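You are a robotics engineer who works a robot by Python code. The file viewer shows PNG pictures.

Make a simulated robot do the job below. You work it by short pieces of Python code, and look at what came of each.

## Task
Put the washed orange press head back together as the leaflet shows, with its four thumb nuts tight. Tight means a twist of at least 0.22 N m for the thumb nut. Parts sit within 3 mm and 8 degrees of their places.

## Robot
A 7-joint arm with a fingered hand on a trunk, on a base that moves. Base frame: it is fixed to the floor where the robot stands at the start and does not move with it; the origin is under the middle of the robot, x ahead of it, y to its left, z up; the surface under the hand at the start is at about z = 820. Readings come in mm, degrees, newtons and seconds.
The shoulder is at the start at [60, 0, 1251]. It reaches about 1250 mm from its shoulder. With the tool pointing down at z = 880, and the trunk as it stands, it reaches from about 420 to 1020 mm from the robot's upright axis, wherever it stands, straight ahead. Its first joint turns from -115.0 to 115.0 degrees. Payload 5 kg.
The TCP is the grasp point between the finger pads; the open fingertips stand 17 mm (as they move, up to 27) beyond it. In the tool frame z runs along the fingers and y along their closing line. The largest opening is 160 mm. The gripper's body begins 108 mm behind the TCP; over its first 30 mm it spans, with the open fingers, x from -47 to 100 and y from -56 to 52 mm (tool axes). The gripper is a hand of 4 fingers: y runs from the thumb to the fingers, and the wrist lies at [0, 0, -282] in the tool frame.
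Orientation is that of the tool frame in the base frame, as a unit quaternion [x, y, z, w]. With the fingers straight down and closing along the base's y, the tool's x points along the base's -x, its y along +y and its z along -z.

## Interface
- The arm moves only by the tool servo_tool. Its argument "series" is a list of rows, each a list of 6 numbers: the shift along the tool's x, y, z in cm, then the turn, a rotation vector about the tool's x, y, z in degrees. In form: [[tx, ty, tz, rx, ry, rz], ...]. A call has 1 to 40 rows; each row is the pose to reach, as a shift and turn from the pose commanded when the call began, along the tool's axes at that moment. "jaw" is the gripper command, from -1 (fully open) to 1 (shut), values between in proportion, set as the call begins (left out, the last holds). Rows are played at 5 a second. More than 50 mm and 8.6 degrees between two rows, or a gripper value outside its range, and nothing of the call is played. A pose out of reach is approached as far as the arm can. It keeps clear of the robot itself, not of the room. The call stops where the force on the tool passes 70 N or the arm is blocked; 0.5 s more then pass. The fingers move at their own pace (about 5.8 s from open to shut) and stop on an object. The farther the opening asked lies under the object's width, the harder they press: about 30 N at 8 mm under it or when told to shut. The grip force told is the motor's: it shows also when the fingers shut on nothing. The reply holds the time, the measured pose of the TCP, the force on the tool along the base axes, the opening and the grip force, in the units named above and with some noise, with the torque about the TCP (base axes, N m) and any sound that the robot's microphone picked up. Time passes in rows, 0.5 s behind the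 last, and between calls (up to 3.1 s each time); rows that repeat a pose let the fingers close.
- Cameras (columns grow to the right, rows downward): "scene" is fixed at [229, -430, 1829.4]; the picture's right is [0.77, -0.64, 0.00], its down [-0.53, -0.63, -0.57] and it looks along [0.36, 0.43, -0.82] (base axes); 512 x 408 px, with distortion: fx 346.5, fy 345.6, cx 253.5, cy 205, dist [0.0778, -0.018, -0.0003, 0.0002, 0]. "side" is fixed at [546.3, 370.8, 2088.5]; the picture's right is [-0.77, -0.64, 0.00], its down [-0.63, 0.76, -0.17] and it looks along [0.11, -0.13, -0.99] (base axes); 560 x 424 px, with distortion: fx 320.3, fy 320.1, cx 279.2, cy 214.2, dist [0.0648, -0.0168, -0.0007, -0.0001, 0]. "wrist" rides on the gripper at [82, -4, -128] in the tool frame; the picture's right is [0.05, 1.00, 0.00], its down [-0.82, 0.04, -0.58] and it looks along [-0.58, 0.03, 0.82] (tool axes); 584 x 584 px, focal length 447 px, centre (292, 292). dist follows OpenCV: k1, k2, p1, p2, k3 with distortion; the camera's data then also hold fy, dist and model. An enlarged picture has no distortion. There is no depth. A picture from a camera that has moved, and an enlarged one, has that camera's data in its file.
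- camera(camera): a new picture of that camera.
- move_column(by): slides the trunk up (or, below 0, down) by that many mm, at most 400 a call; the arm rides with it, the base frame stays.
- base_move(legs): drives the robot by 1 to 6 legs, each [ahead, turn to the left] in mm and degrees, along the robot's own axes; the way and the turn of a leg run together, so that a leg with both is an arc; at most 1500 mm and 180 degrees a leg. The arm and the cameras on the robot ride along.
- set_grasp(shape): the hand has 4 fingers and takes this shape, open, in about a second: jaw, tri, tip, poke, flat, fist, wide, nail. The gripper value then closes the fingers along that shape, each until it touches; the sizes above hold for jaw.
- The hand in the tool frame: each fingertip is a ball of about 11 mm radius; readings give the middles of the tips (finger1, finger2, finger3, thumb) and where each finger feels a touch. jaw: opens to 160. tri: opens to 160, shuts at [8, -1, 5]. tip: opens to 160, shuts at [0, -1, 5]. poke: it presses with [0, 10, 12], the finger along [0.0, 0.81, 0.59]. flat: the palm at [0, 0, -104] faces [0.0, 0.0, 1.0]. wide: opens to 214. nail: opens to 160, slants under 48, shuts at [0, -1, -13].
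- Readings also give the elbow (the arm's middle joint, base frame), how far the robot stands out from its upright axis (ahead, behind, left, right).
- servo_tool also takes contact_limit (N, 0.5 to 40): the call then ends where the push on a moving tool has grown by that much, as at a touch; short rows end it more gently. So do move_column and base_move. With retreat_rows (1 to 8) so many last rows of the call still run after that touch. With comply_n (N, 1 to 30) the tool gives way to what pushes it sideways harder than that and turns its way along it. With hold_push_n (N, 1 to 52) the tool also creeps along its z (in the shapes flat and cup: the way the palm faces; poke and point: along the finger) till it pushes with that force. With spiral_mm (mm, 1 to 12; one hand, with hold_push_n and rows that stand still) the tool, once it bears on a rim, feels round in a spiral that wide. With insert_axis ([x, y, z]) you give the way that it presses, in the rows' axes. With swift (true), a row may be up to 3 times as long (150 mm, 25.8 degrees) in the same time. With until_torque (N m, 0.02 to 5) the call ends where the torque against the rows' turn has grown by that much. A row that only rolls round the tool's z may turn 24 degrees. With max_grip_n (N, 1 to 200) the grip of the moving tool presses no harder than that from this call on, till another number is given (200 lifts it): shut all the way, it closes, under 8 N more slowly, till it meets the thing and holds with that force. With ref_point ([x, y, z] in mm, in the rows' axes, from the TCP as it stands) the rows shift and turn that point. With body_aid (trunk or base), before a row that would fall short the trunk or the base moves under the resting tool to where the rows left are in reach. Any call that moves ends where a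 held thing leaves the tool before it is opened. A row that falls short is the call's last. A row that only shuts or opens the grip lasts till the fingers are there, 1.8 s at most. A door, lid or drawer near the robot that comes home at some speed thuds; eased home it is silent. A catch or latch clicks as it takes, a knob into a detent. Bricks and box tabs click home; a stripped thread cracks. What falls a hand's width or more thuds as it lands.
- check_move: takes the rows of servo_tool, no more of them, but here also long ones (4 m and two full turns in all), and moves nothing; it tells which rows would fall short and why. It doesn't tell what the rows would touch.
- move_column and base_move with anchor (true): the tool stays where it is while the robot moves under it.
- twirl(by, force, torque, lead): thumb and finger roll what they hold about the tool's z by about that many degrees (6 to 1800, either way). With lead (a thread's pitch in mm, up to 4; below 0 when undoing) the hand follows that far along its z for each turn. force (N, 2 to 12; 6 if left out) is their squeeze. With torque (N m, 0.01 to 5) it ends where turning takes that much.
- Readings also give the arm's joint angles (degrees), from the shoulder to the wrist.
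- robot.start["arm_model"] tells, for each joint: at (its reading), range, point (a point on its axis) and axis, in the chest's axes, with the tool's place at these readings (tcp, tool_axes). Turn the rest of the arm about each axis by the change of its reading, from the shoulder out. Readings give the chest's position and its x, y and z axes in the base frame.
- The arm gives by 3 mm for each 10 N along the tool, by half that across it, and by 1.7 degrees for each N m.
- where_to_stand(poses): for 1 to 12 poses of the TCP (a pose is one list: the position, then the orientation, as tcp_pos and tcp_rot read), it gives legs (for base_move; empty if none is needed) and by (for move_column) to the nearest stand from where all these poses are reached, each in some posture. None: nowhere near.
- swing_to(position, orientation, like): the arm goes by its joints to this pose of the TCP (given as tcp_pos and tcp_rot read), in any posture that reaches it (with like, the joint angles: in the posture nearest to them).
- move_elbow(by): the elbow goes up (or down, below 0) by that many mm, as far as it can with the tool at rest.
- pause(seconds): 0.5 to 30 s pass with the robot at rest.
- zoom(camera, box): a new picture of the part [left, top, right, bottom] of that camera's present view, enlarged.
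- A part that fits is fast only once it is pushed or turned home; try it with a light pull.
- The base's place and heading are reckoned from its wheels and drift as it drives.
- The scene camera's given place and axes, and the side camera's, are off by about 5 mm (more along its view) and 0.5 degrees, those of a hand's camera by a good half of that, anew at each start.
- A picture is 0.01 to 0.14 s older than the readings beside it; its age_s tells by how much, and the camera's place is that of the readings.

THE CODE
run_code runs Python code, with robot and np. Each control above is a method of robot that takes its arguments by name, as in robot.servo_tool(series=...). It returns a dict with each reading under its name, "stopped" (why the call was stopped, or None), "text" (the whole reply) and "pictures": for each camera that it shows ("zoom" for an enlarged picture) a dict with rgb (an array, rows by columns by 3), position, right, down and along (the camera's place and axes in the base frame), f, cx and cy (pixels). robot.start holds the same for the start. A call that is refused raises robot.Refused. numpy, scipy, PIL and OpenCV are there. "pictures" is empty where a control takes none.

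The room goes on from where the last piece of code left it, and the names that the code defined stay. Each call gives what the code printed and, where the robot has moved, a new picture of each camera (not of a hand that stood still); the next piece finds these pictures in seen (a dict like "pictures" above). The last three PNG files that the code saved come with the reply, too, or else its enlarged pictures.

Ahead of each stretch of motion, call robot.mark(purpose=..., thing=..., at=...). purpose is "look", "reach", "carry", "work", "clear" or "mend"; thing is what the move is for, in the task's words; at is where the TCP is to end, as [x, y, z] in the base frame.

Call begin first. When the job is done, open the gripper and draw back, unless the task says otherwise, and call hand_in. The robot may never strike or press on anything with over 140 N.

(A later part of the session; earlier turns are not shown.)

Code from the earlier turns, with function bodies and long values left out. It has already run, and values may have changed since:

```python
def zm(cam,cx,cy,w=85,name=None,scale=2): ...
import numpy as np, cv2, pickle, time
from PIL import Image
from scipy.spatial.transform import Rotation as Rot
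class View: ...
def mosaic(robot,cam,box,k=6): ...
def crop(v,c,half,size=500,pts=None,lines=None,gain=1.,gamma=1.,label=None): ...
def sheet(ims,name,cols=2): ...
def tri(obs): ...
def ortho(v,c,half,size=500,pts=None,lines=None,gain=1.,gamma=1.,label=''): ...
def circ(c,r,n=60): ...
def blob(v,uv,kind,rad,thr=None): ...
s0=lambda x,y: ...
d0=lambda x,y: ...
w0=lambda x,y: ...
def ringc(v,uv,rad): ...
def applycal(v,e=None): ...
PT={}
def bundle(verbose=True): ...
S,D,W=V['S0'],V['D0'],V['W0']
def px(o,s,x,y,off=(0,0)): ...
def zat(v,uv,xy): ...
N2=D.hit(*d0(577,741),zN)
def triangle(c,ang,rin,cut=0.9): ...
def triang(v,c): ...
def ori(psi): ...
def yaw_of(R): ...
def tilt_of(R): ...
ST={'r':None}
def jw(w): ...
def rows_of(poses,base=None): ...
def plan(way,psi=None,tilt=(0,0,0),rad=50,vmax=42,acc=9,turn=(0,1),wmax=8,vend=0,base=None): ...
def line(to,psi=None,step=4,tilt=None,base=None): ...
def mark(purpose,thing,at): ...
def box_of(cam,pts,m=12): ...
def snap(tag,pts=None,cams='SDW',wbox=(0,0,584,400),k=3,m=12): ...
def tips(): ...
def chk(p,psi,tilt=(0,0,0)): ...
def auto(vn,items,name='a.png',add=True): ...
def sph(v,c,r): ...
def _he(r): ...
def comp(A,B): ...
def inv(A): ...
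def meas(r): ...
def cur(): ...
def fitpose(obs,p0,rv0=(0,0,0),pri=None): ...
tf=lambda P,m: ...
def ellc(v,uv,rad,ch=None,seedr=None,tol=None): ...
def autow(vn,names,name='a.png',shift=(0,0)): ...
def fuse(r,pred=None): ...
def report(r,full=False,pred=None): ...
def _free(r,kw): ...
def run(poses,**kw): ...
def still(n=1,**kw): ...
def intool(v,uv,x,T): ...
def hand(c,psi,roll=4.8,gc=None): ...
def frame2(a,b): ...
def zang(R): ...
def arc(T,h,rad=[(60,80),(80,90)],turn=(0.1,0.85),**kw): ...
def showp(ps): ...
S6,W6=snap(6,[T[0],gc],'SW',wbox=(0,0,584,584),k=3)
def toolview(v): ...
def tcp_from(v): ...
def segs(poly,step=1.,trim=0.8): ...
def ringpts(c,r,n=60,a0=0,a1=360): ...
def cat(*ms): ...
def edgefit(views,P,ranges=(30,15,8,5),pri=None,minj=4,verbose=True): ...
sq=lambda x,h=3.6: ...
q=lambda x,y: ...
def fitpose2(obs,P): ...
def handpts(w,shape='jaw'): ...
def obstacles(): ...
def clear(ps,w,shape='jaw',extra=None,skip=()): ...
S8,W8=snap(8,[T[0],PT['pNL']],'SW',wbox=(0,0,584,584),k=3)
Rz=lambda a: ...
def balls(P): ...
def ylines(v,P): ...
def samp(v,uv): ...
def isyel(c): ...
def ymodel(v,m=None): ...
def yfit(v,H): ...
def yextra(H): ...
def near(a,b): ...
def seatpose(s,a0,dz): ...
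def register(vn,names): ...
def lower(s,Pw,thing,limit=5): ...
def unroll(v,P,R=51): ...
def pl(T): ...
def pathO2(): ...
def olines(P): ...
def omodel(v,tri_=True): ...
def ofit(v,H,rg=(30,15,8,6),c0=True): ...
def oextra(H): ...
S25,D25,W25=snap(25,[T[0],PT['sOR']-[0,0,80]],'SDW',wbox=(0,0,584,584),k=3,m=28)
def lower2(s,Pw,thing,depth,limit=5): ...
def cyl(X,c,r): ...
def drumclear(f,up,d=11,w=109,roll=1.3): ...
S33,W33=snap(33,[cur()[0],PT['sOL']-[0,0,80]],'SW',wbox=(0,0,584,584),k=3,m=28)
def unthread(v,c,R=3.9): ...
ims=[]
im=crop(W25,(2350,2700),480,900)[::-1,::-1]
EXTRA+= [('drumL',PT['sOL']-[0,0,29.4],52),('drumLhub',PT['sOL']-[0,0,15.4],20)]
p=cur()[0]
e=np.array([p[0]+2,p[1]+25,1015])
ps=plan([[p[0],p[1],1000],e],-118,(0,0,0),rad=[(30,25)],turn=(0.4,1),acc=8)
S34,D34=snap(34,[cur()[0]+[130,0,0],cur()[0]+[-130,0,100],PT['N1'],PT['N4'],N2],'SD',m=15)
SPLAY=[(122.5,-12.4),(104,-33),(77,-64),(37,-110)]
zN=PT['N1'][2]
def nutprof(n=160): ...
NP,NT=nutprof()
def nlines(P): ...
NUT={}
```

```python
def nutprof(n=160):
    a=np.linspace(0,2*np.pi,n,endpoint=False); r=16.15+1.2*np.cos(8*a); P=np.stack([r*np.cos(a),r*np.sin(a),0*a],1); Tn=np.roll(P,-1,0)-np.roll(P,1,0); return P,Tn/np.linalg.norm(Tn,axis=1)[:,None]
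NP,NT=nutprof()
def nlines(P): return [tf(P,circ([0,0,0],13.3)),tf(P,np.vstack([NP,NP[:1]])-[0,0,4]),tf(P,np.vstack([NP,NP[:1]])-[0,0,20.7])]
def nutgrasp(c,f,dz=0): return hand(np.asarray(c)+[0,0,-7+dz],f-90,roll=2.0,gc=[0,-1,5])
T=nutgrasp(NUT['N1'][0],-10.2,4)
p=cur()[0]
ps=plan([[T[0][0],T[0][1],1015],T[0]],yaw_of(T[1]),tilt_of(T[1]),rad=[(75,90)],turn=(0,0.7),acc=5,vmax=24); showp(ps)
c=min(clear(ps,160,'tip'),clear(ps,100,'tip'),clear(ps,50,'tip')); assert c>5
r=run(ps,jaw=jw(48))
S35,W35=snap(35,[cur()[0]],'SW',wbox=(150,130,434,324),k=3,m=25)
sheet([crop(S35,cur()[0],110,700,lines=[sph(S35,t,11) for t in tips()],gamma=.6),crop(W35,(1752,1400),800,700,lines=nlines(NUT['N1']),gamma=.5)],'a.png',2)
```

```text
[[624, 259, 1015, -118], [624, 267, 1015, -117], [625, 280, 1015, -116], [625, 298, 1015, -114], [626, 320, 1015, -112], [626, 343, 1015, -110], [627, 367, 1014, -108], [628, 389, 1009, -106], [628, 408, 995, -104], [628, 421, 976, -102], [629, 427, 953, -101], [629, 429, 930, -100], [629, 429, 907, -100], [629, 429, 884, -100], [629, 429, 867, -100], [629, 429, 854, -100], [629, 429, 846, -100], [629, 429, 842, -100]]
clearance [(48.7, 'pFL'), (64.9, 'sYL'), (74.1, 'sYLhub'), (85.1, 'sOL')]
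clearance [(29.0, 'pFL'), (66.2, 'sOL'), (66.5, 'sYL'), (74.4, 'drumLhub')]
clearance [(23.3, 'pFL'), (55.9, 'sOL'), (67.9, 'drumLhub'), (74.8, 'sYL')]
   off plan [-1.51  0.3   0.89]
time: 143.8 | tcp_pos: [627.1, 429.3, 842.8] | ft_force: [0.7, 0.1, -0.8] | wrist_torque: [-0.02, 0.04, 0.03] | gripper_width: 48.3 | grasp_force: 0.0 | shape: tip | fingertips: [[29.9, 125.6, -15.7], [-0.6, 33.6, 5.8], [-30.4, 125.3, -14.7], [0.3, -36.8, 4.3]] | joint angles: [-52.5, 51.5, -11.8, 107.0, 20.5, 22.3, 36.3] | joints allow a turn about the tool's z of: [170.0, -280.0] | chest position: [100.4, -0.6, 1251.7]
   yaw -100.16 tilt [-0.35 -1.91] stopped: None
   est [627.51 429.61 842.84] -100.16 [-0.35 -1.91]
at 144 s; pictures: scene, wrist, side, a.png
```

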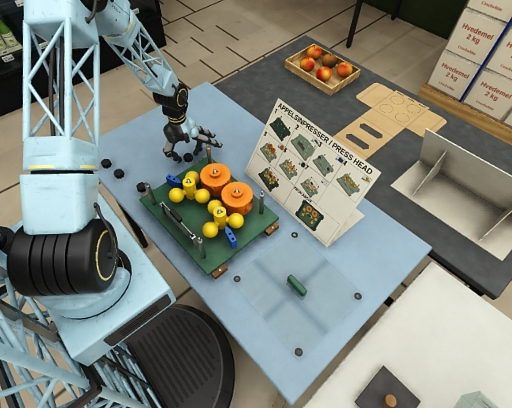

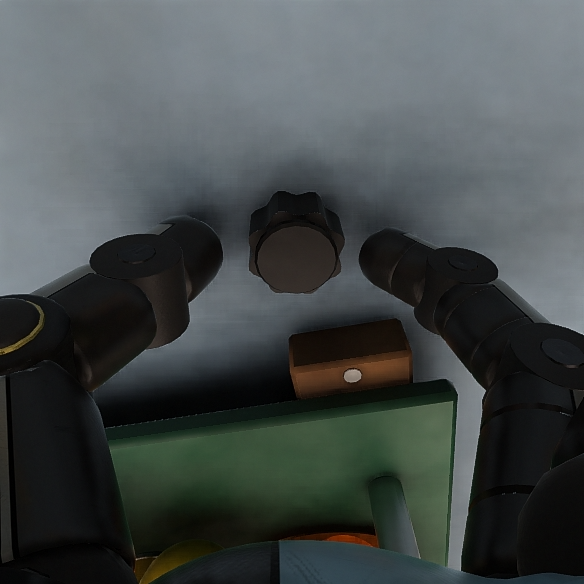

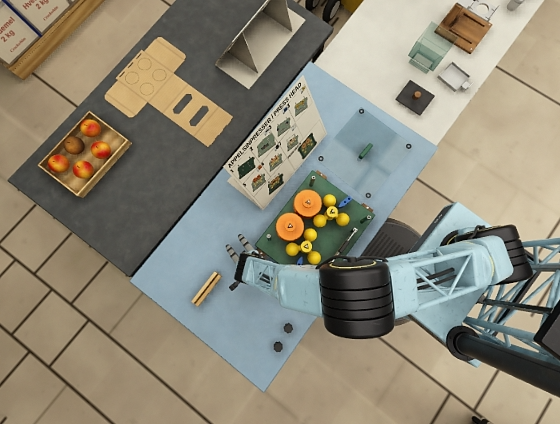

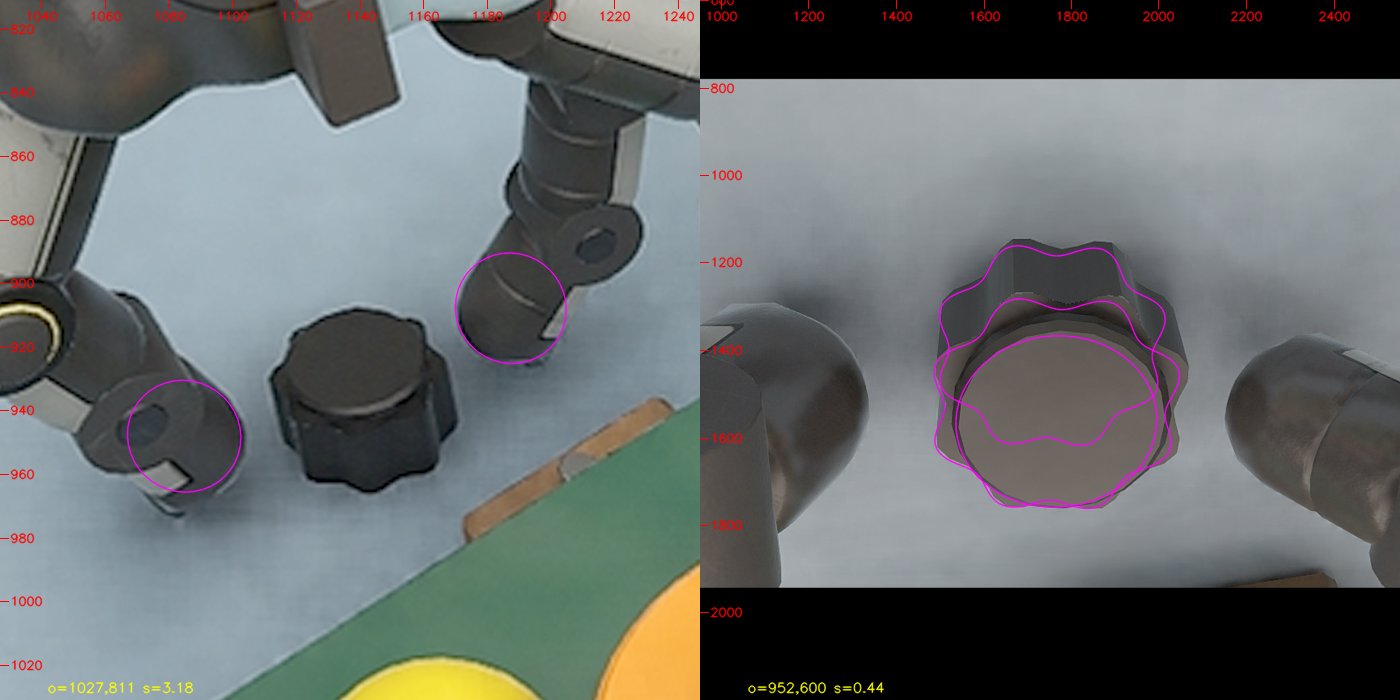

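```python
def nmodel(v,side=True):
    def fn(P):
        c=tf(inv(P),v.pos); a=np.arctan2(c[1],c[0]); da=np.abs(np.angle(np.exp(1j*(np.arctan2(NP[:,1],NP[:,0])-a))))*180/np.pi; a=np.degrees(a)
        k=(da<75)|(da>105)&(da<165) if side else da<165; b=da<55
        return cat(ringpts([0,0,0],13.25,80),ringpts([0,0,-1],14.2,40,a-70,a+70),(NP[k]-[0,0,4],NT[k]),(NP[b]-[0,0,20.7],NT[b]))
    return fn
def nfit(v,H,rg=(35,25,12,8,6),upright=None):
    pri=None if upright is None else (lambda Q:np.cross(Q[1].apply([0,0,1]),upright)/np.radians(0.02))
    return edgefit([(v,nmodel(v))],H,rg,minj=0.5,pri=pri)
tv=toolview(W35); up=cur()[1].inv().apply([0,0,1])
Hn=nfit(tv,comp(inv(cur()),NUT['N1']),upright=up); Pw=comp(cur(),Hn); print(Hn[0],Pw[0],Pw[1].as_euler('xyz',degrees=True))
Hf=nfit(tv,Hn,(8,6)); Pf=comp(cur(),Hf); print('free',Pf[0],Pf[1].as_euler('xyz',degrees=True))
sheet([crop(tv,(1770,1450),380,700,lines=nlines(Hn),gamma=.5)],'a.png',1)
T=nutgrasp([Pw[0][0],Pw[0][1],zN],-10.2); print(T[0]-cur()[0])
assert np.linalg.norm((T[0]-cur()[0])[:2])<3
ps=[(T[0]+[0,0,d],T[1]) for d in (3.2,2.4,1.6,0.8,0,-0.6)]
r=run(ps,contact_limit=2.5)
```

```text
edges [288] inl 198 sd [0.05 0.01 0.09 0.02 0.02 0.09]
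[ 2.35  1.21 -0.74] [629.09 431.71 843.62] [ 0.01 -0.   12.04]
edges [287] inl 203 sd [0.05 0.02 0.09 0.1  0.07 0.1 ]
free [629.09 431.7  843.61] [ 0.14 -0.04 12.05]
[ 2.4   1.96 -4.65]
Traceback (most recent call last):
  File "code65", line 16, in <module>
    assert np.linalg.norm((T[0]-cur()[0])[:2])<3
           ^^^^^^^^^^^^^^^^^^^^^^^^^^^^^^^^^^^^^
AssertionError
at 144 s; pictures: a.png
```

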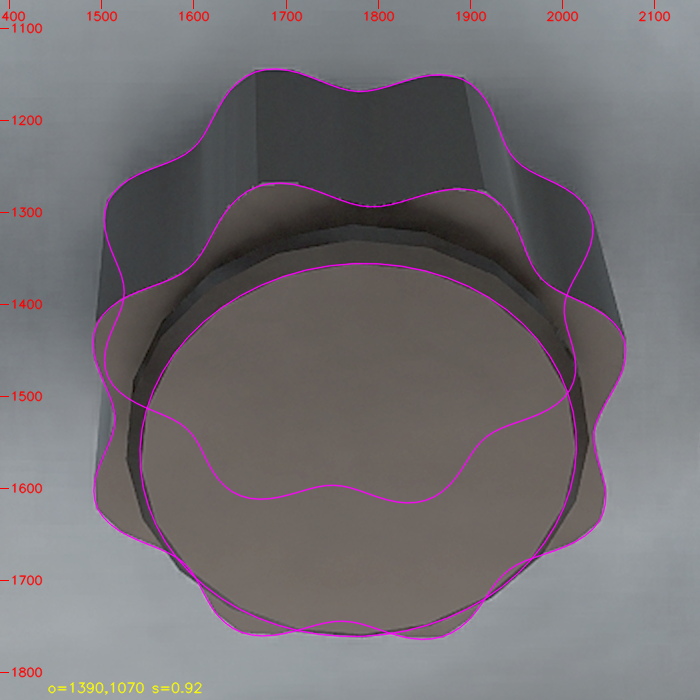

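```python
KS=1.026
_nm=nmodel
def nmodel(v,side=True):
    f=_nm(v,side)
    def fn(P): M,Tn=f(P); return M*KS,Tn
    return fn
def nlines(P): return [tf(P,KS*m) for m in (circ([0,0,0],13.25),np.vstack([NP,NP[:1]])-[0,0,4],np.vstack([NP,NP[:1]])-[0,0,20.7])]
NH=21.0
Hn=nfit(tv,comp(inv(cur()),NUT['N1']),upright=up); Pw=comp(cur(),Hn); print(Hn[0],Pw[0],Pw[1].as_euler('xyz',degrees=True))
T=nutgrasp([Pw[0][0],Pw[0][1],zN],-10.2); print(T[0]-cur()[0])
assert np.linalg.norm((T[0]-cur()[0])[:2])<3
ps=[(T[0]+[0,0,d],T[1]) for d in (3.2,2.4,1.6,0.8,0,-0.6)]
r=run(ps,contact_limit=2.5)
```

```text
edges [288] inl 197 sd [0.05 0.01 0.09 0.02 0.02 0.09]
[0.3  1.35 2.6 ] [628.98 429.65 840.29] [ 0.01 -0.   12.03]
[ 2.28 -0.11 -4.65]
time: 145.2 | tcp_pos: [631.0, 429.6, 840.1] | ft_force: [0.3, -1.3, 1.1] | wrist_torque: [0.01, 0.06, 0.05] | gripper_width: 48.3 | grasp_force: 0.1 | shape: tip | fingertips: [[29.9, 125.6, -15.7], [-0.6, 33.6, 5.8], [-30.4, 125.3, -14.7], [0.3, -36.8, 4.3]] | touch: [-, -, -, [0.1, -41.7, 18.2]] | joint angles: [-52.2, 51.9, -11.7, 106.5, 20.5, 22.4, 36.1] | joints allow a turn about the tool's z of: [170.0, -280.0] | chest position: [100.4, -0.6, 1251.7] | stopped in row 5: the force on the tool changed by as much as was asked; the commanded pose now lies on the row's line, as far along as the tool got
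   yaw -100.10 tilt [-0.32 -1.88] stopped: stopped in row 5: the force on the tool changed by as much as was asked; the commanded pose now lies on the row's line, as far along as the tool got
   est [630.39 430.   840.04] -100.10 [-0.32 -1.88]
at 145 s; pictures: scene, wrist, side, 739_zoom.png
```

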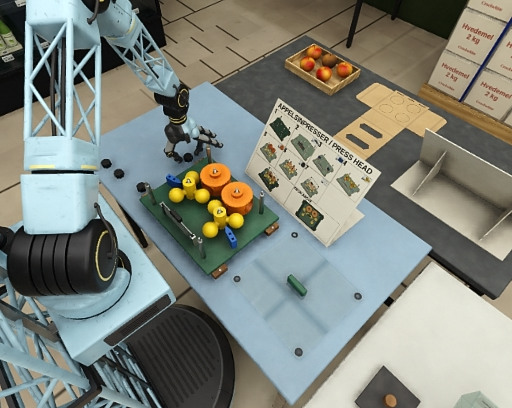

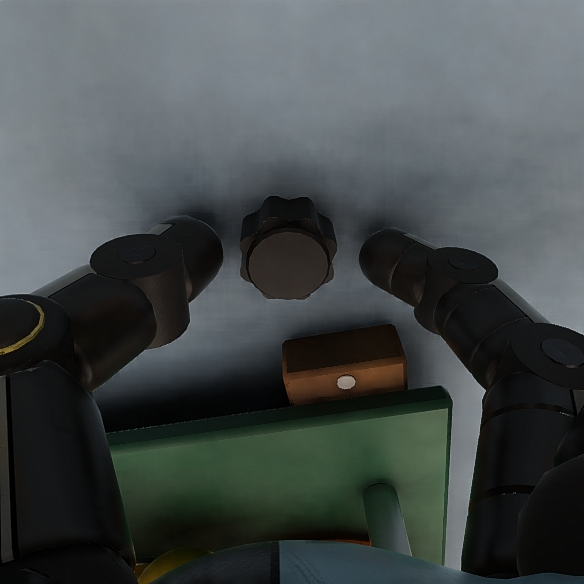

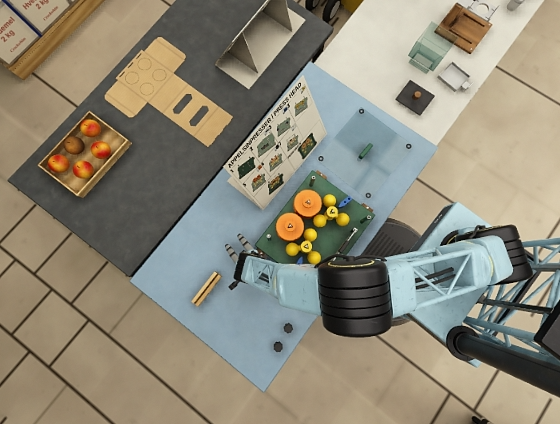

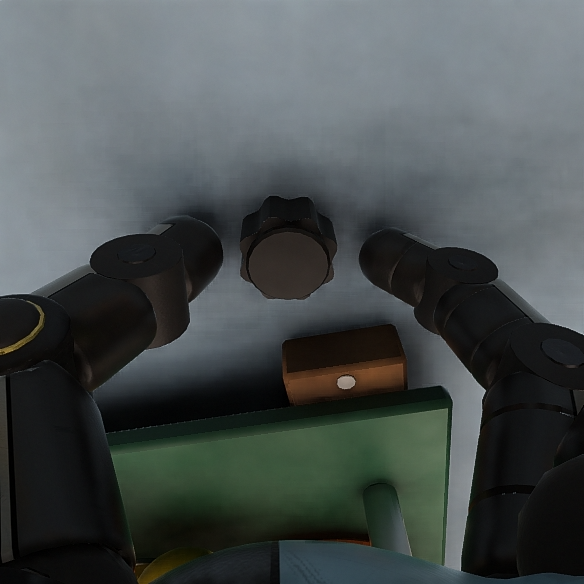

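```python
r=still(4,jaw=1,max_grip_n=8)
W36,=snap(36,None,'W',wbox=(195,150,389,344),k=3); tv=toolview(W36)
Hn=nfit(tv,comp(inv(cur()),Pw)); Pw=comp(cur(),Hn); print(Hn[0],Pw[0],Pw[1].as_euler('xyz',degrees=True))
sheet([crop(tv,(1752,1480),500,700,lines=nlines(Hn),gamma=.5)],'a.png',1)
```

```text
off plan [ 0.02  0.   -0.  ]
time: 148.0 | tcp_pos: [631.0, 429.6, 840.1] | ft_force: [-0.6, -0.7, 2.0] | mean force: [-0.46, -0.13, 1.22] | wrist_torque: [-0.01, 0.03, 0.0] | gripper_width: 28.8 | grasp_force: 7.9 | shape: tip | fingertips: [[30.2, 99.2, 3.0], [0.3, 22.2, 5.5], [-29.3, 97.0, 4.0], [-0.6, -26.9, 4.1]] | touch: [-, [0.1, 15.1, 5.8], -, [-0.1, -19.3, 5.5]] | joint angles: [-52.2, 51.9, -11.7, 106.5, 20.5, 22.4, 36.2] | joints allow a turn about the tool's z of: [170.0, -280.0] | chest position: [100.4, -0.6, 1251.7]
   yaw -100.10 tilt [-0.32 -1.88] stopped: None
   est [630.4  430.   840.04] -100.10 [-0.32 -1.88]
edges [281] inl 195 sd [0.05 0.02 0.09 0.1  0.07 0.11]
[-0.41 -0.82 -0.79] [629.49 429.74 840.8 ] [ 0.27  0.05 12.11]
at 148 s; pictures: scene, wrist, side, a.png
```

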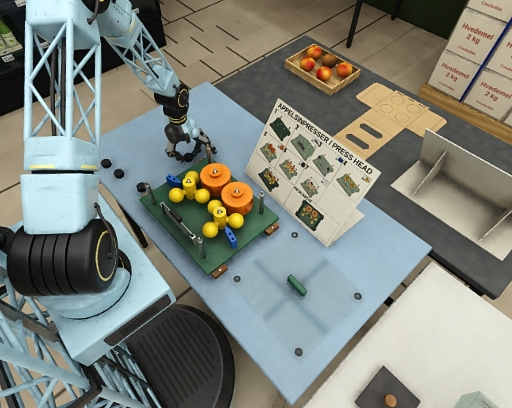

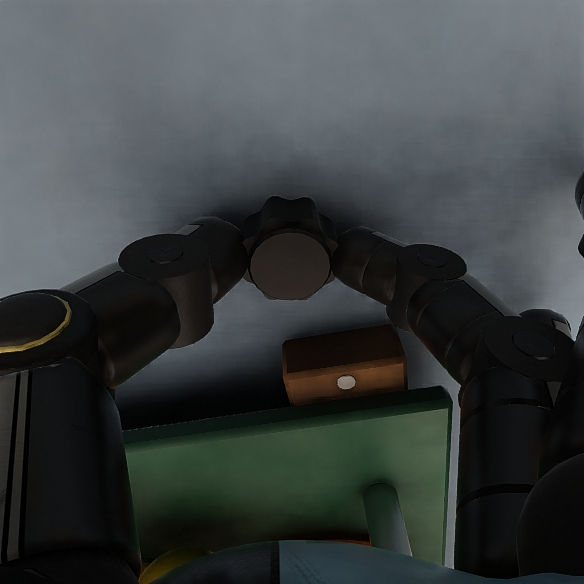

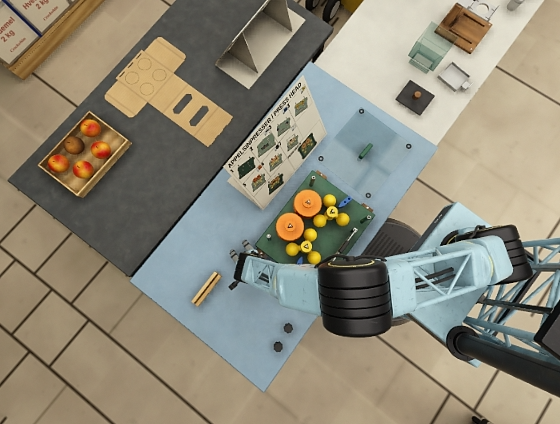

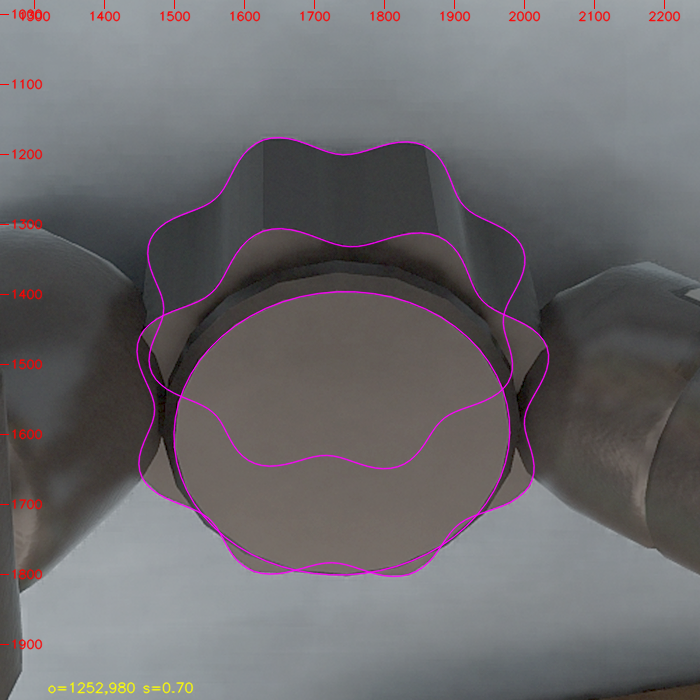

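```python
SPLAY_OPEN=[(125,-15),(105,-35),(77,-64),(37,-110)]; SPLAY_SHUT=[(98,4),(97,-24),(77,-64),(37,-110)]
def clear2(ps,w,**kw):
    global SPLAY
    out=[]
    for SPLAY in (SPLAY_SHUT,SPLAY_OPEN): out.append(clear(ps,w,'tip',**kw))
    return min(out)
def nextra(H): return np.c_[tf(H,np.vstack([circ([0,0,-NH],18,12),[[0,0,-NH]]])),np.zeros(14)]
def nutover(s,H,psi,dz):
    """tool pose that stands the held nut upright, dz over the stud"""
    R=ori(psi); ax=(R*H[1]).apply([0,0,1]); c=np.cross(ax,[0,0,1]); R=Rot.from_rotvec(c/np.linalg.norm(c)*np.arcsin(np.linalg.norm(c)))*R
    return PT[s]+[0,0,dz]-R.apply(tf(H,[0,0,-NH])),R
T=nutover('sOL',Hn,-100,6); print(T[0],tilt_of(T[1]))
ps=arc(T,1020,rad=[(60,60),(40,30)],acc=6,vmax=34); showp(ps)
c=clear2(ps,30,extra=nextra(Hn)); assert c>4
mark('carry','thumb nut',T[0]-[0,0,8])
r=run(ps)
S37,W37=snap(37,[cur()[0]],'SW',wbox=(0,0,584,584),k=3,m=25); tv=toolview(W37)
Hn2=nfit(tv,Hn); Pw=comp(cur(),Hn2); print(Hn2[0],Pw[1].as_euler('xyz',degrees=True),tf(Pw,[0,0,-NH])-PT['sOL'])
sheet([crop(tv,(1752,1480),500,600,lines=nlines(Hn2),gamma=.5),crop(S37,Pw[0]-[0,0,15],70,600,lines=nlines(Pw),gamma=.6)],'a.png',2)
```

```text
[621.64 231.49 972.73] [-0.57 -1.99  0.  ]
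[[630, 430, 844, -100], [630, 430, 854, -100], [630, 430, 870, -100], [630, 430, 891, -100], [630, 430, 919, -100], [630, 430, 951, -100], [630, 427, 985, -100], [629, 407, 1011, -100], [628, 375, 1020, -100], [627, 342, 1020, -100], [625, 308, 1020, -100], [624, 276, 1020, -100], [622, 249, 1017, -100], [622, 234, 1002, -100], [622, 231, 987, -100], [622, 231, 977, -100], [622, 231, 973, -100]]
clearance [(6.0, 'sOL'), (21.4, 'drumLhub'), (25.8, 'pFL'), (35.4, 'drumL')]
clearance [(6.0, 'sOL'), (21.4, 'drumLhub'), (25.8, 'pFL'), (35.4, 'drumL')]
   off plan [1.77 0.31 0.38]
time: 151.9 | tcp_pos: [623.9, 231.7, 972.7] | ft_force: [0.1, 0.2, -0.1] | wrist_torque: [0.01, -0.02, 0.02] | gripper_width: 28.8 | grasp_force: 8.2 | shape: tip | fingertips: [[29.5, 97.0, 3.4], [0.3, 22.2, 5.5], [-29.7, 94.8, 5.2], [-0.6, -26.9, 4.1]] | touch: [-, [0.2, 14.6, 6.2], -, [-0.4, -16.1, 3.7]] | joint angles: [-40.9, 31.3, -15.7, 126.7, 17.0, 22.4, 21.9] | joints allow a turn about the tool's z of: [200.0, -270.0] | chest position: [99.3, 0.3, 1252.3]
   yaw -100.04 tilt [-0.82 -2.02] stopped: None
   est [622.94 231.72 973.01] -100.04 [-0.82 -2.02]
edges [281] inl 197 sd [0.05 0.02 0.09 0.1  0.07 0.11]
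[-0.45 -0.87 -0.66] [-0.32 -0.17 12.18] [1.34 0.11 6.15]
at 152 s; pictures: scene, wrist, side, a.png
```

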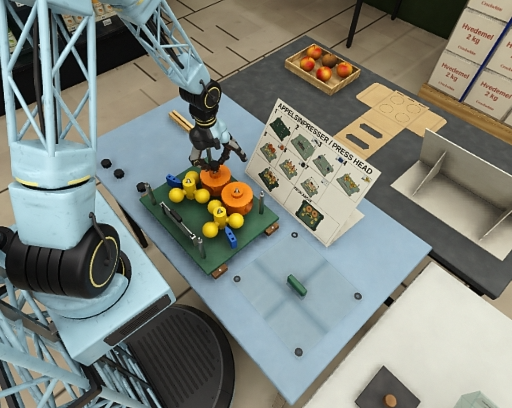

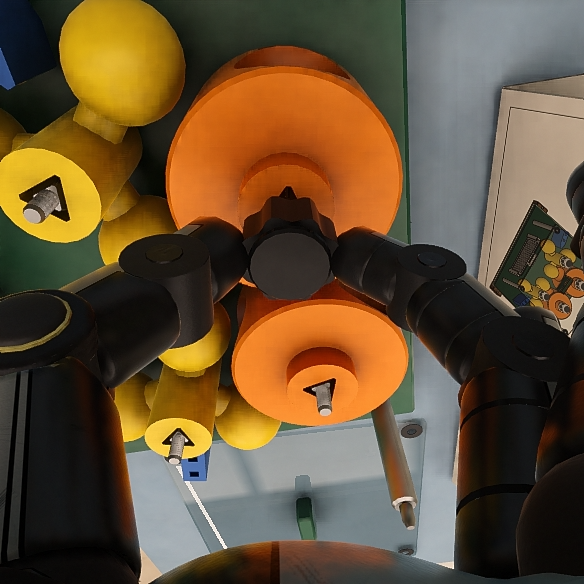

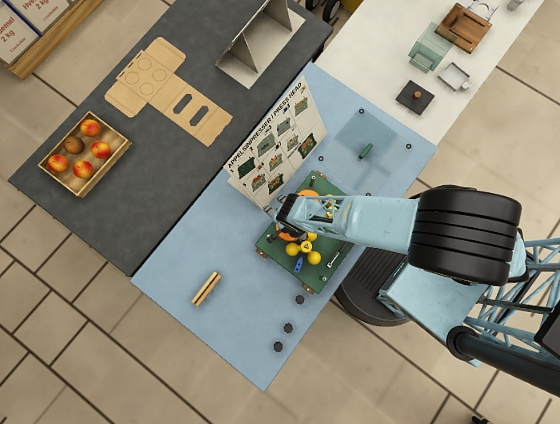

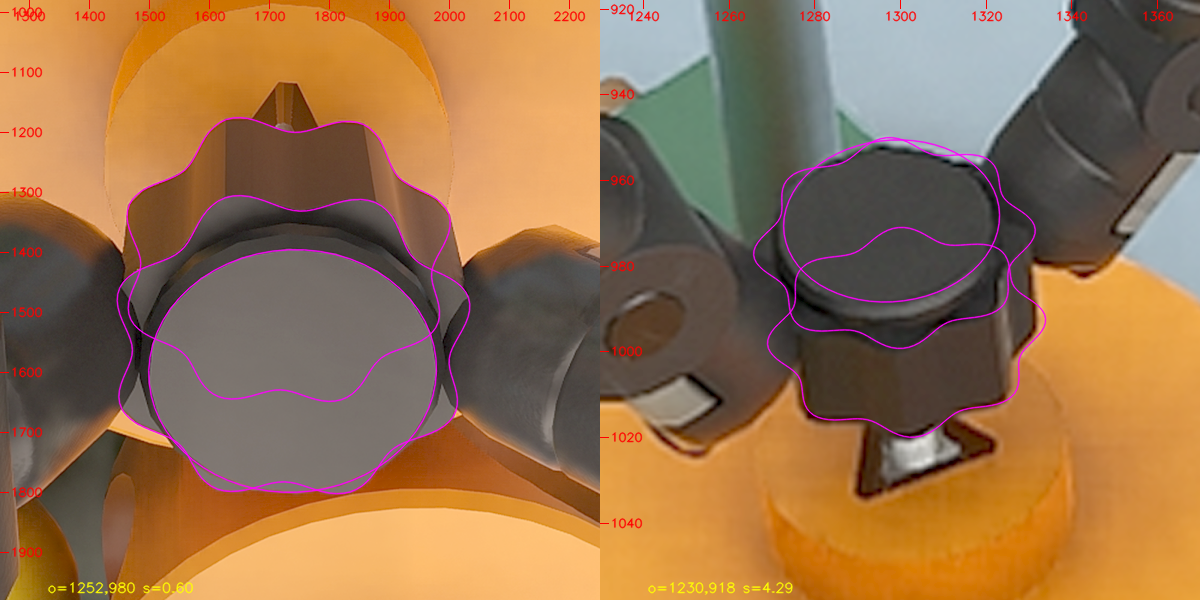

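```python
autow('W37',['sYL','sOR','sYR']); register('W37',['sYL','sOR','sYR']); Tv=tcp_from(W37); print(Tv[0]-cur()[0])
Pw=comp(Tv,Hn2); off=tf(Pw,[0,0,-NH])-PT['sOL']; print(Pw[1].as_euler('xyz',degrees=True),off)
assert np.linalg.norm(Tv[0]-cur()[0])<2.5
ST['est']=Tv; ST['var']=0.02
T=nutover('sOL',Hn2,-100,2.5); print(T[0]-cur()[0])
ps=[T,(T[0]-[0,0,1],T[1])]+[(T[0]-[0,0,d],T[1]) for d in np.arange(2,11,1.)]
r=run(ps,contact_limit=2.5)
S38,W38=snap(38,[cur()[0]],'SW',wbox=(0,0,584,584),k=3,m=25); tv=toolview(W38)
autow('W38',['sOR','sYR']); register('W38',['sOR','sYR']); Tv=tcp_from(W38); print(Tv[0]-cur()[0])
Hn3=nfit(tv,Hn2); Pw=comp(Tv,Hn3); print(Hn3[0],Pw[1].as_euler('xyz',degrees=True),tf(Pw,[0,0,-NH])-PT['sOL'])
sheet([crop(tv,(1752,1480),500,600,lines=nlines(Hn3),gamma=.5),crop(S38,Pw[0]-[0,0,15],70,600,lines=nlines(Pw),gamma=.6)],'b.png',2)
```

```text
sYL [ 3.16 -9.82]; sOR [14.73 -1.28]; sYR [8.05 2.54]; 
reg [-0.99  0.52  1.46  0.02 -0.02  0.06] res [ 0.06  0.1  -0.6   0.56  0.32 -0.63]
[-1.17 -0.91 -0.43]
[-0.32 -0.2  12.11] [ 0.17 -0.8   5.72]
[-0.08  0.71 -3.22]
   off plan [-0.3  -0.08 -0.15]
time: 154.3 | tcp_pos: [621.6, 230.8, 959.6] | ft_force: [-0.8, -0.2, -0.9] | wrist_torque: [0.03, -0.02, -0.01] | gripper_width: 28.8 | grasp_force: 8.5 | shape: tip | fingertips: [[29.5, 97.0, 3.4], [0.3, 22.2, 5.5], [-29.7, 94.8, 5.2], [-0.6, -26.9, 4.1]] | touch: [-, [0.5, 15.0, 6.1], -, [-0.1, -16.8, 3.9]] | joint angles: [-39.5, 32.6, -14.3, 126.6, 17.9, 21.2, 20.9] | joints allow a turn about the tool's z of: [200.0, -270.0] | chest position: [99.4, 0.3, 1252.2]
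   yaw -100.01 tilt [-0.53 -1.76] stopped: None
   est [621.63 231.5  959.33] -100.01 [-0.53 -1.76]
sOR [  1.85 -17.95]; sYR [ -0.17 -13.69]; 
reg [-0.16  1.41  0.41 -0.04  0.03  0.06] res [-0.35  0.82  0.34 -0.61]
[-0.71 -0.88  0.03]
edges [275] inl 197 sd [0.05 0.02 0.09 0.1  0.07 0.11]
[-0.54 -0.69 -0.67] [ 1.07 -0.3  11.97] [-0.58 -0.61 -7.48]
at 154 s; pictures: scene, wrist, side, a.png, b.png
```

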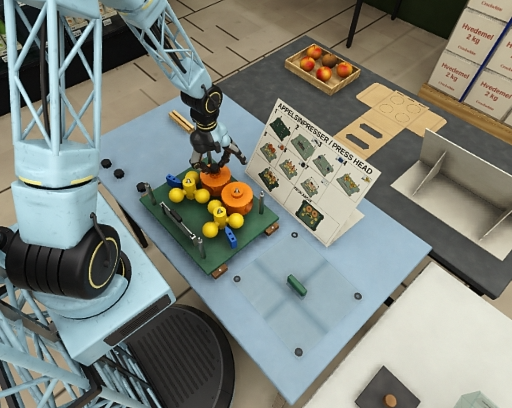

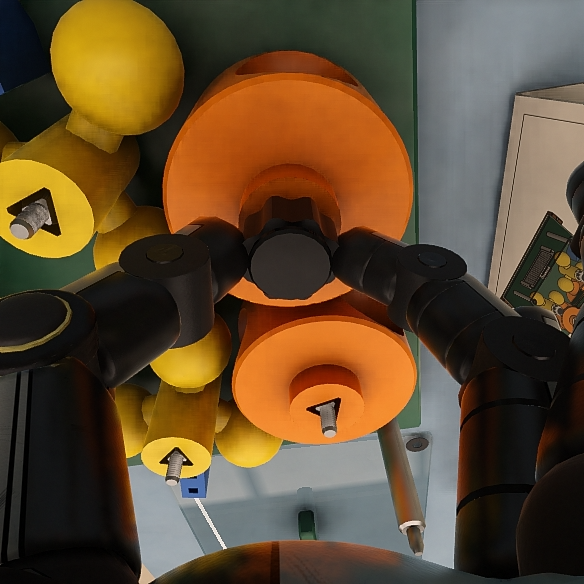

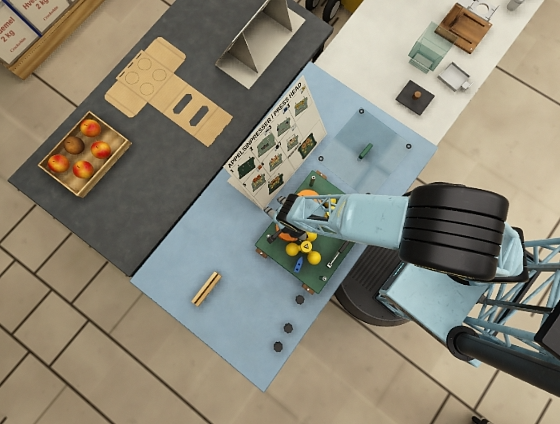

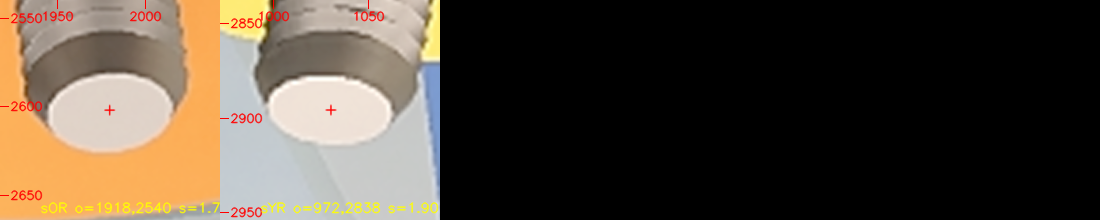

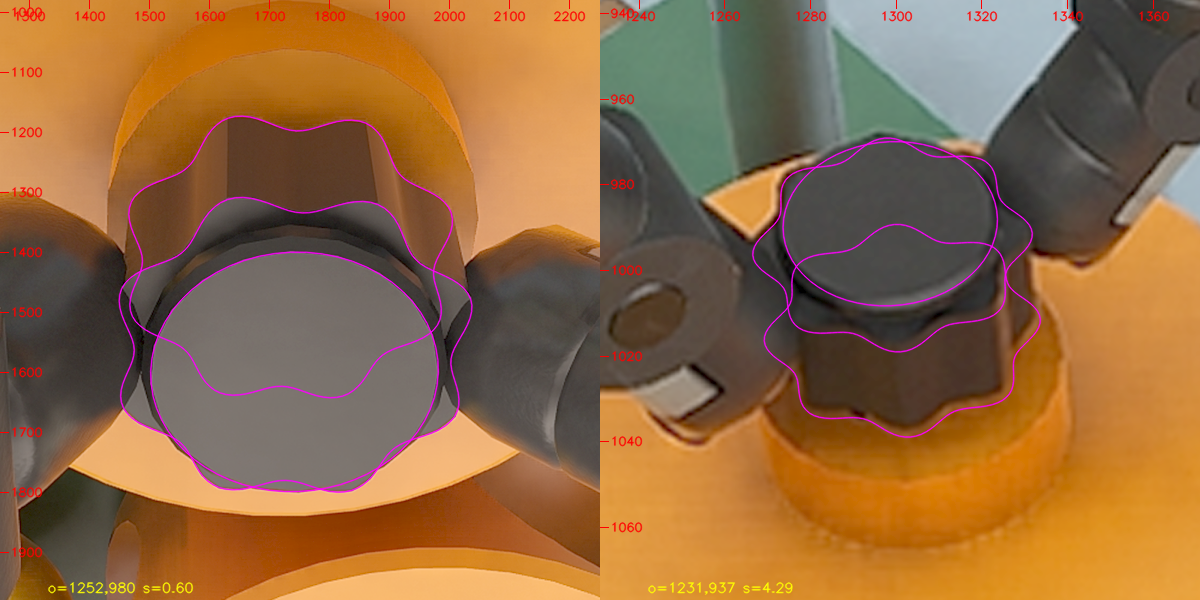

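```python
ST['est']=Tv; ST['var']=0.02
p,R=cur()
ps=[(p+[0.4,0.6,-d],R) for d in np.arange(0.8,8.1,0.8)]
r=run(ps,contact_limit=2.5)
def nutlook(tag,s,refs,H,scene=True):
    vs=snap(tag,[cur()[0]],'WS' if scene else 'W',wbox=(0,0,584,584),k=3,m=25); Wv=vs[0]; tv=toolview(Wv)
    autow('W%d'%tag,refs,'a.png'); register('W%d'%tag,refs); Tv=tcp_from(Wv); print('hand by sight',Tv[0],Tv[0]-cur()[0],'%.1f'%yaw_of(Tv[1]),tilt_of(Tv[1]))
    H=nfit(tv,H); Pw=comp(Tv,H); print('nut',H[0],Pw[1].as_euler('xyz',degrees=True),'bottom-stud',tf(Pw,[0,0,-NH])-PT[s])
    sheet([crop(tv,(1752,1480),500,600,lines=nlines(H),gamma=.5)]+([crop(vs[1],Pw[0]-[0,0,15],70,600,gamma=.6)] if scene else []),'b.png',2)
    return Tv,H,Pw
Tv,Hn3,Pw=nutlook(39,'sOL',['sYL','sOR','sYR'],Hn3)
```

```text
time: 155.7 | tcp_pos: [622.3, 232.7, 956.6] | ft_force: [0.2, -0.4, -1.2] | wrist_torque: [-0.05, 0.01, -0.01] | gripper_width: 28.8 | grasp_force: 8.1 | shape: tip | fingertips: [[29.5, 97.0, 3.4], [-0.7, 23.4, 6.2], [-29.7, 94.8, 5.2], [-0.6, -26.9, 4.1]] | touch: [-, [-0.2, 16.4, 6.2], -, [0.4, -17.7, 3.9]] | joint angles: [-39.4, 33.0, -14.1, 126.5, 18.0, 21.0, 20.8] | joints allow a turn about the tool's z of: [200.0, -270.0] | chest position: [99.3, 0.2, 1252.2] | stopped in row 4: the force on the tool changed by as much as was asked; the commanded pose now lies on the row's line, as far along as the tool got
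   yaw -99.99 tilt [-0.53 -1.7 ] stopped: stopped in row 4: the force on the tool changed by as much as was asked; the commanded pose now lies on the row's line, as far along as the tool got
   est [621.99 231.78 956.05] -99.99 [-0.53 -1.7 ]
sYL [15.91 -1.01]; sOR [ 4.9  -7.22]; sYR [ 8.55 -5.34]; 
reg [-0.39  0.26 -0.81  0.   -0.01  0.06] res [-0.13 -0.02  0.29  0.65 -0.21 -0.61]
hand by sight [621.29 231.18 956.3 ] [-0.7  -0.61  0.25] -100.1 [-0.59 -1.69 -0.  ]
edges [272] inl 190 sd [0.05 0.02 0.09 0.1  0.07 0.11]
nut [-0.65 -0.53 -0.53] [ 0.12 -0.07 12.1 ] bottom-stud [ -0.08  -0.56 -10.68]
at 156 s; pictures: scene, wrist, side, a.png, b.png
```

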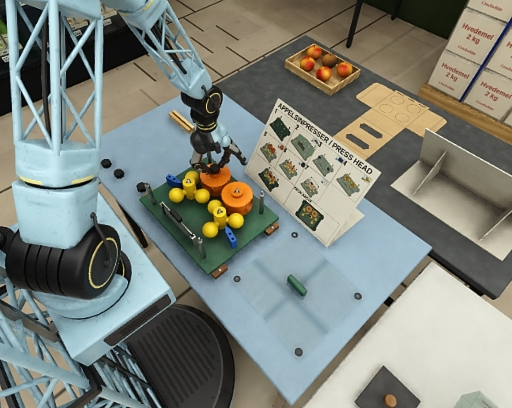

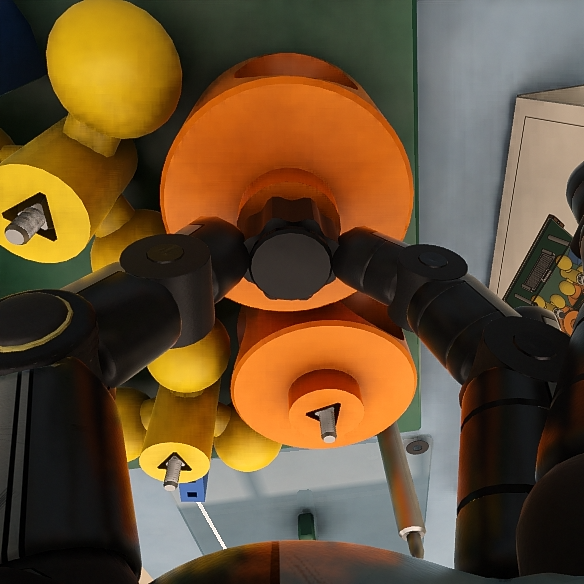

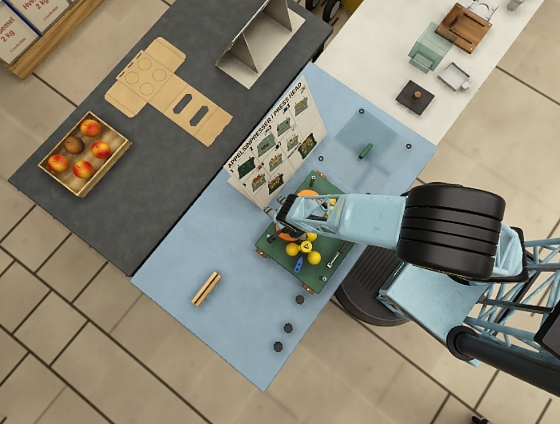

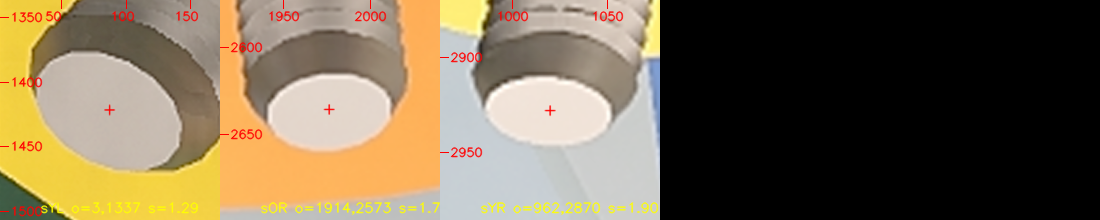

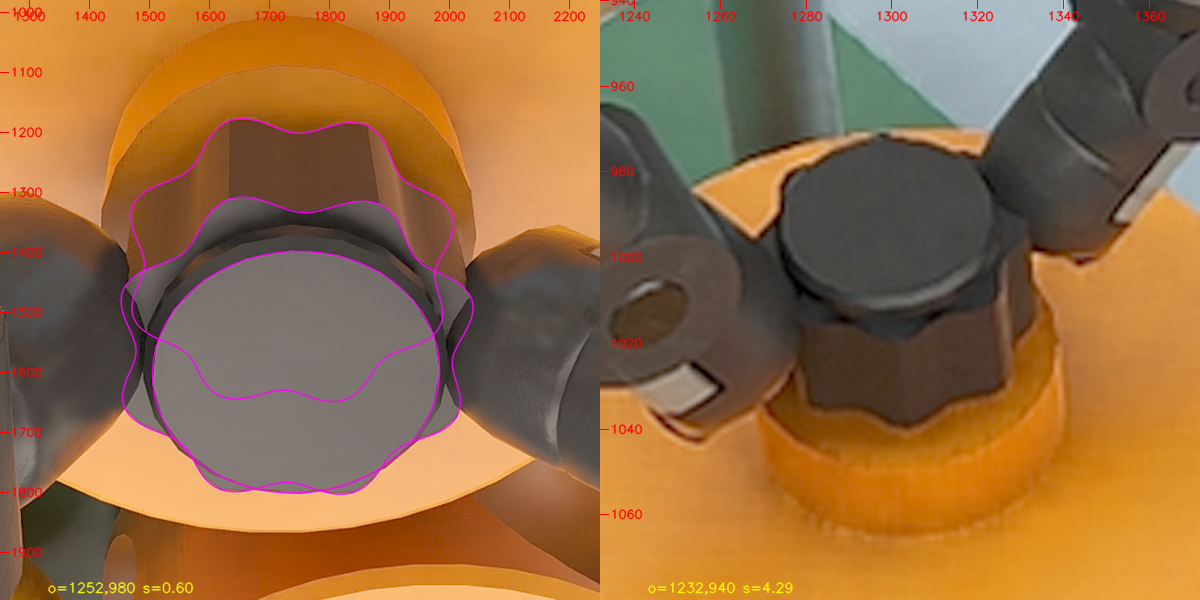

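```python
mark('work','thumb nut',cur()[0]-[0,0,4.7])
r=report(robot.twirl(by=45,lead=1.25,torque=0.3,force=6),full=True)
Tv,Hn3,Pw=nutlook(40,'sOL',['sYL','sOR','sYR'],Hn3)
```

```text
time: 160.5
tcp_pos: [621.8, 232.7, 957.3]
tcp_rot: [0.954, 0.301, 0.013, 0.009]
ft_force: [0.1, -0.5, -0.6]
mean force: [-0.19, -0.61, -0.32]
wrist_torque: [-0.01, -0.02, 0.0]
gripper_width: 39.8
grasp_force: 0.0
shape: tip
fingertips: [[30.1, 119.7, -11.0], [0.3, 30.4, 5.9], [-29.6, 122.5, -13.2], [-0.7, -31.7, 3.8]]
joint angles: [-46.3, 34.1, -22.2, 126.5, 29.4, 22.8, 55.4]
elbow: [386.9, 215.5, 1642.2]
trunk travel left (down, up): [-607.0, 383.0]
robot x, y, heading: [99.1, -2.6, 0.1]
stands out: [633.0, 310.0, 350.0, 350.0]
chest position: [99.3, 0.4, 1252.0]
chest axes: [[1.0, 0.0008, -0.0001], [-0.0008, 1.0, -0.0002], [0.0001, 0.0002, 1.0]]
fingers rolled: 45.0
strokes: 1
   yaw -144.94 tilt [-0.55 -1.73] stopped: None
   est [621.73 232.55 957.27] -144.94 [-0.55 -1.73]
sYL [ 0.06 -5.02]; sOR [ -7.93 -10.38]; sYR [-1.7  -4.37]; 
reg [ 0.31  0.81 -0.7   0.13  0.    0.11] res [-0.35  0.09  0.89  1.44 -0.54 -1.85]
hand by sight [621.85 232.16 958.1 ] [ 0.12 -0.39  0.83] -145.0 [-0.55 -1.87 -0.  ]
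edges [279] inl 199 sd [0.05 0.02 0.09 0.1  0.07 0.11]
nut [-1.25  0.24  0.57] [  0.22  -0.24 -30.63] bottom-stud [ 0.36  0.03 -9.99]
at 160 s; pictures: scene, wrist, side, a.png, b.png
```

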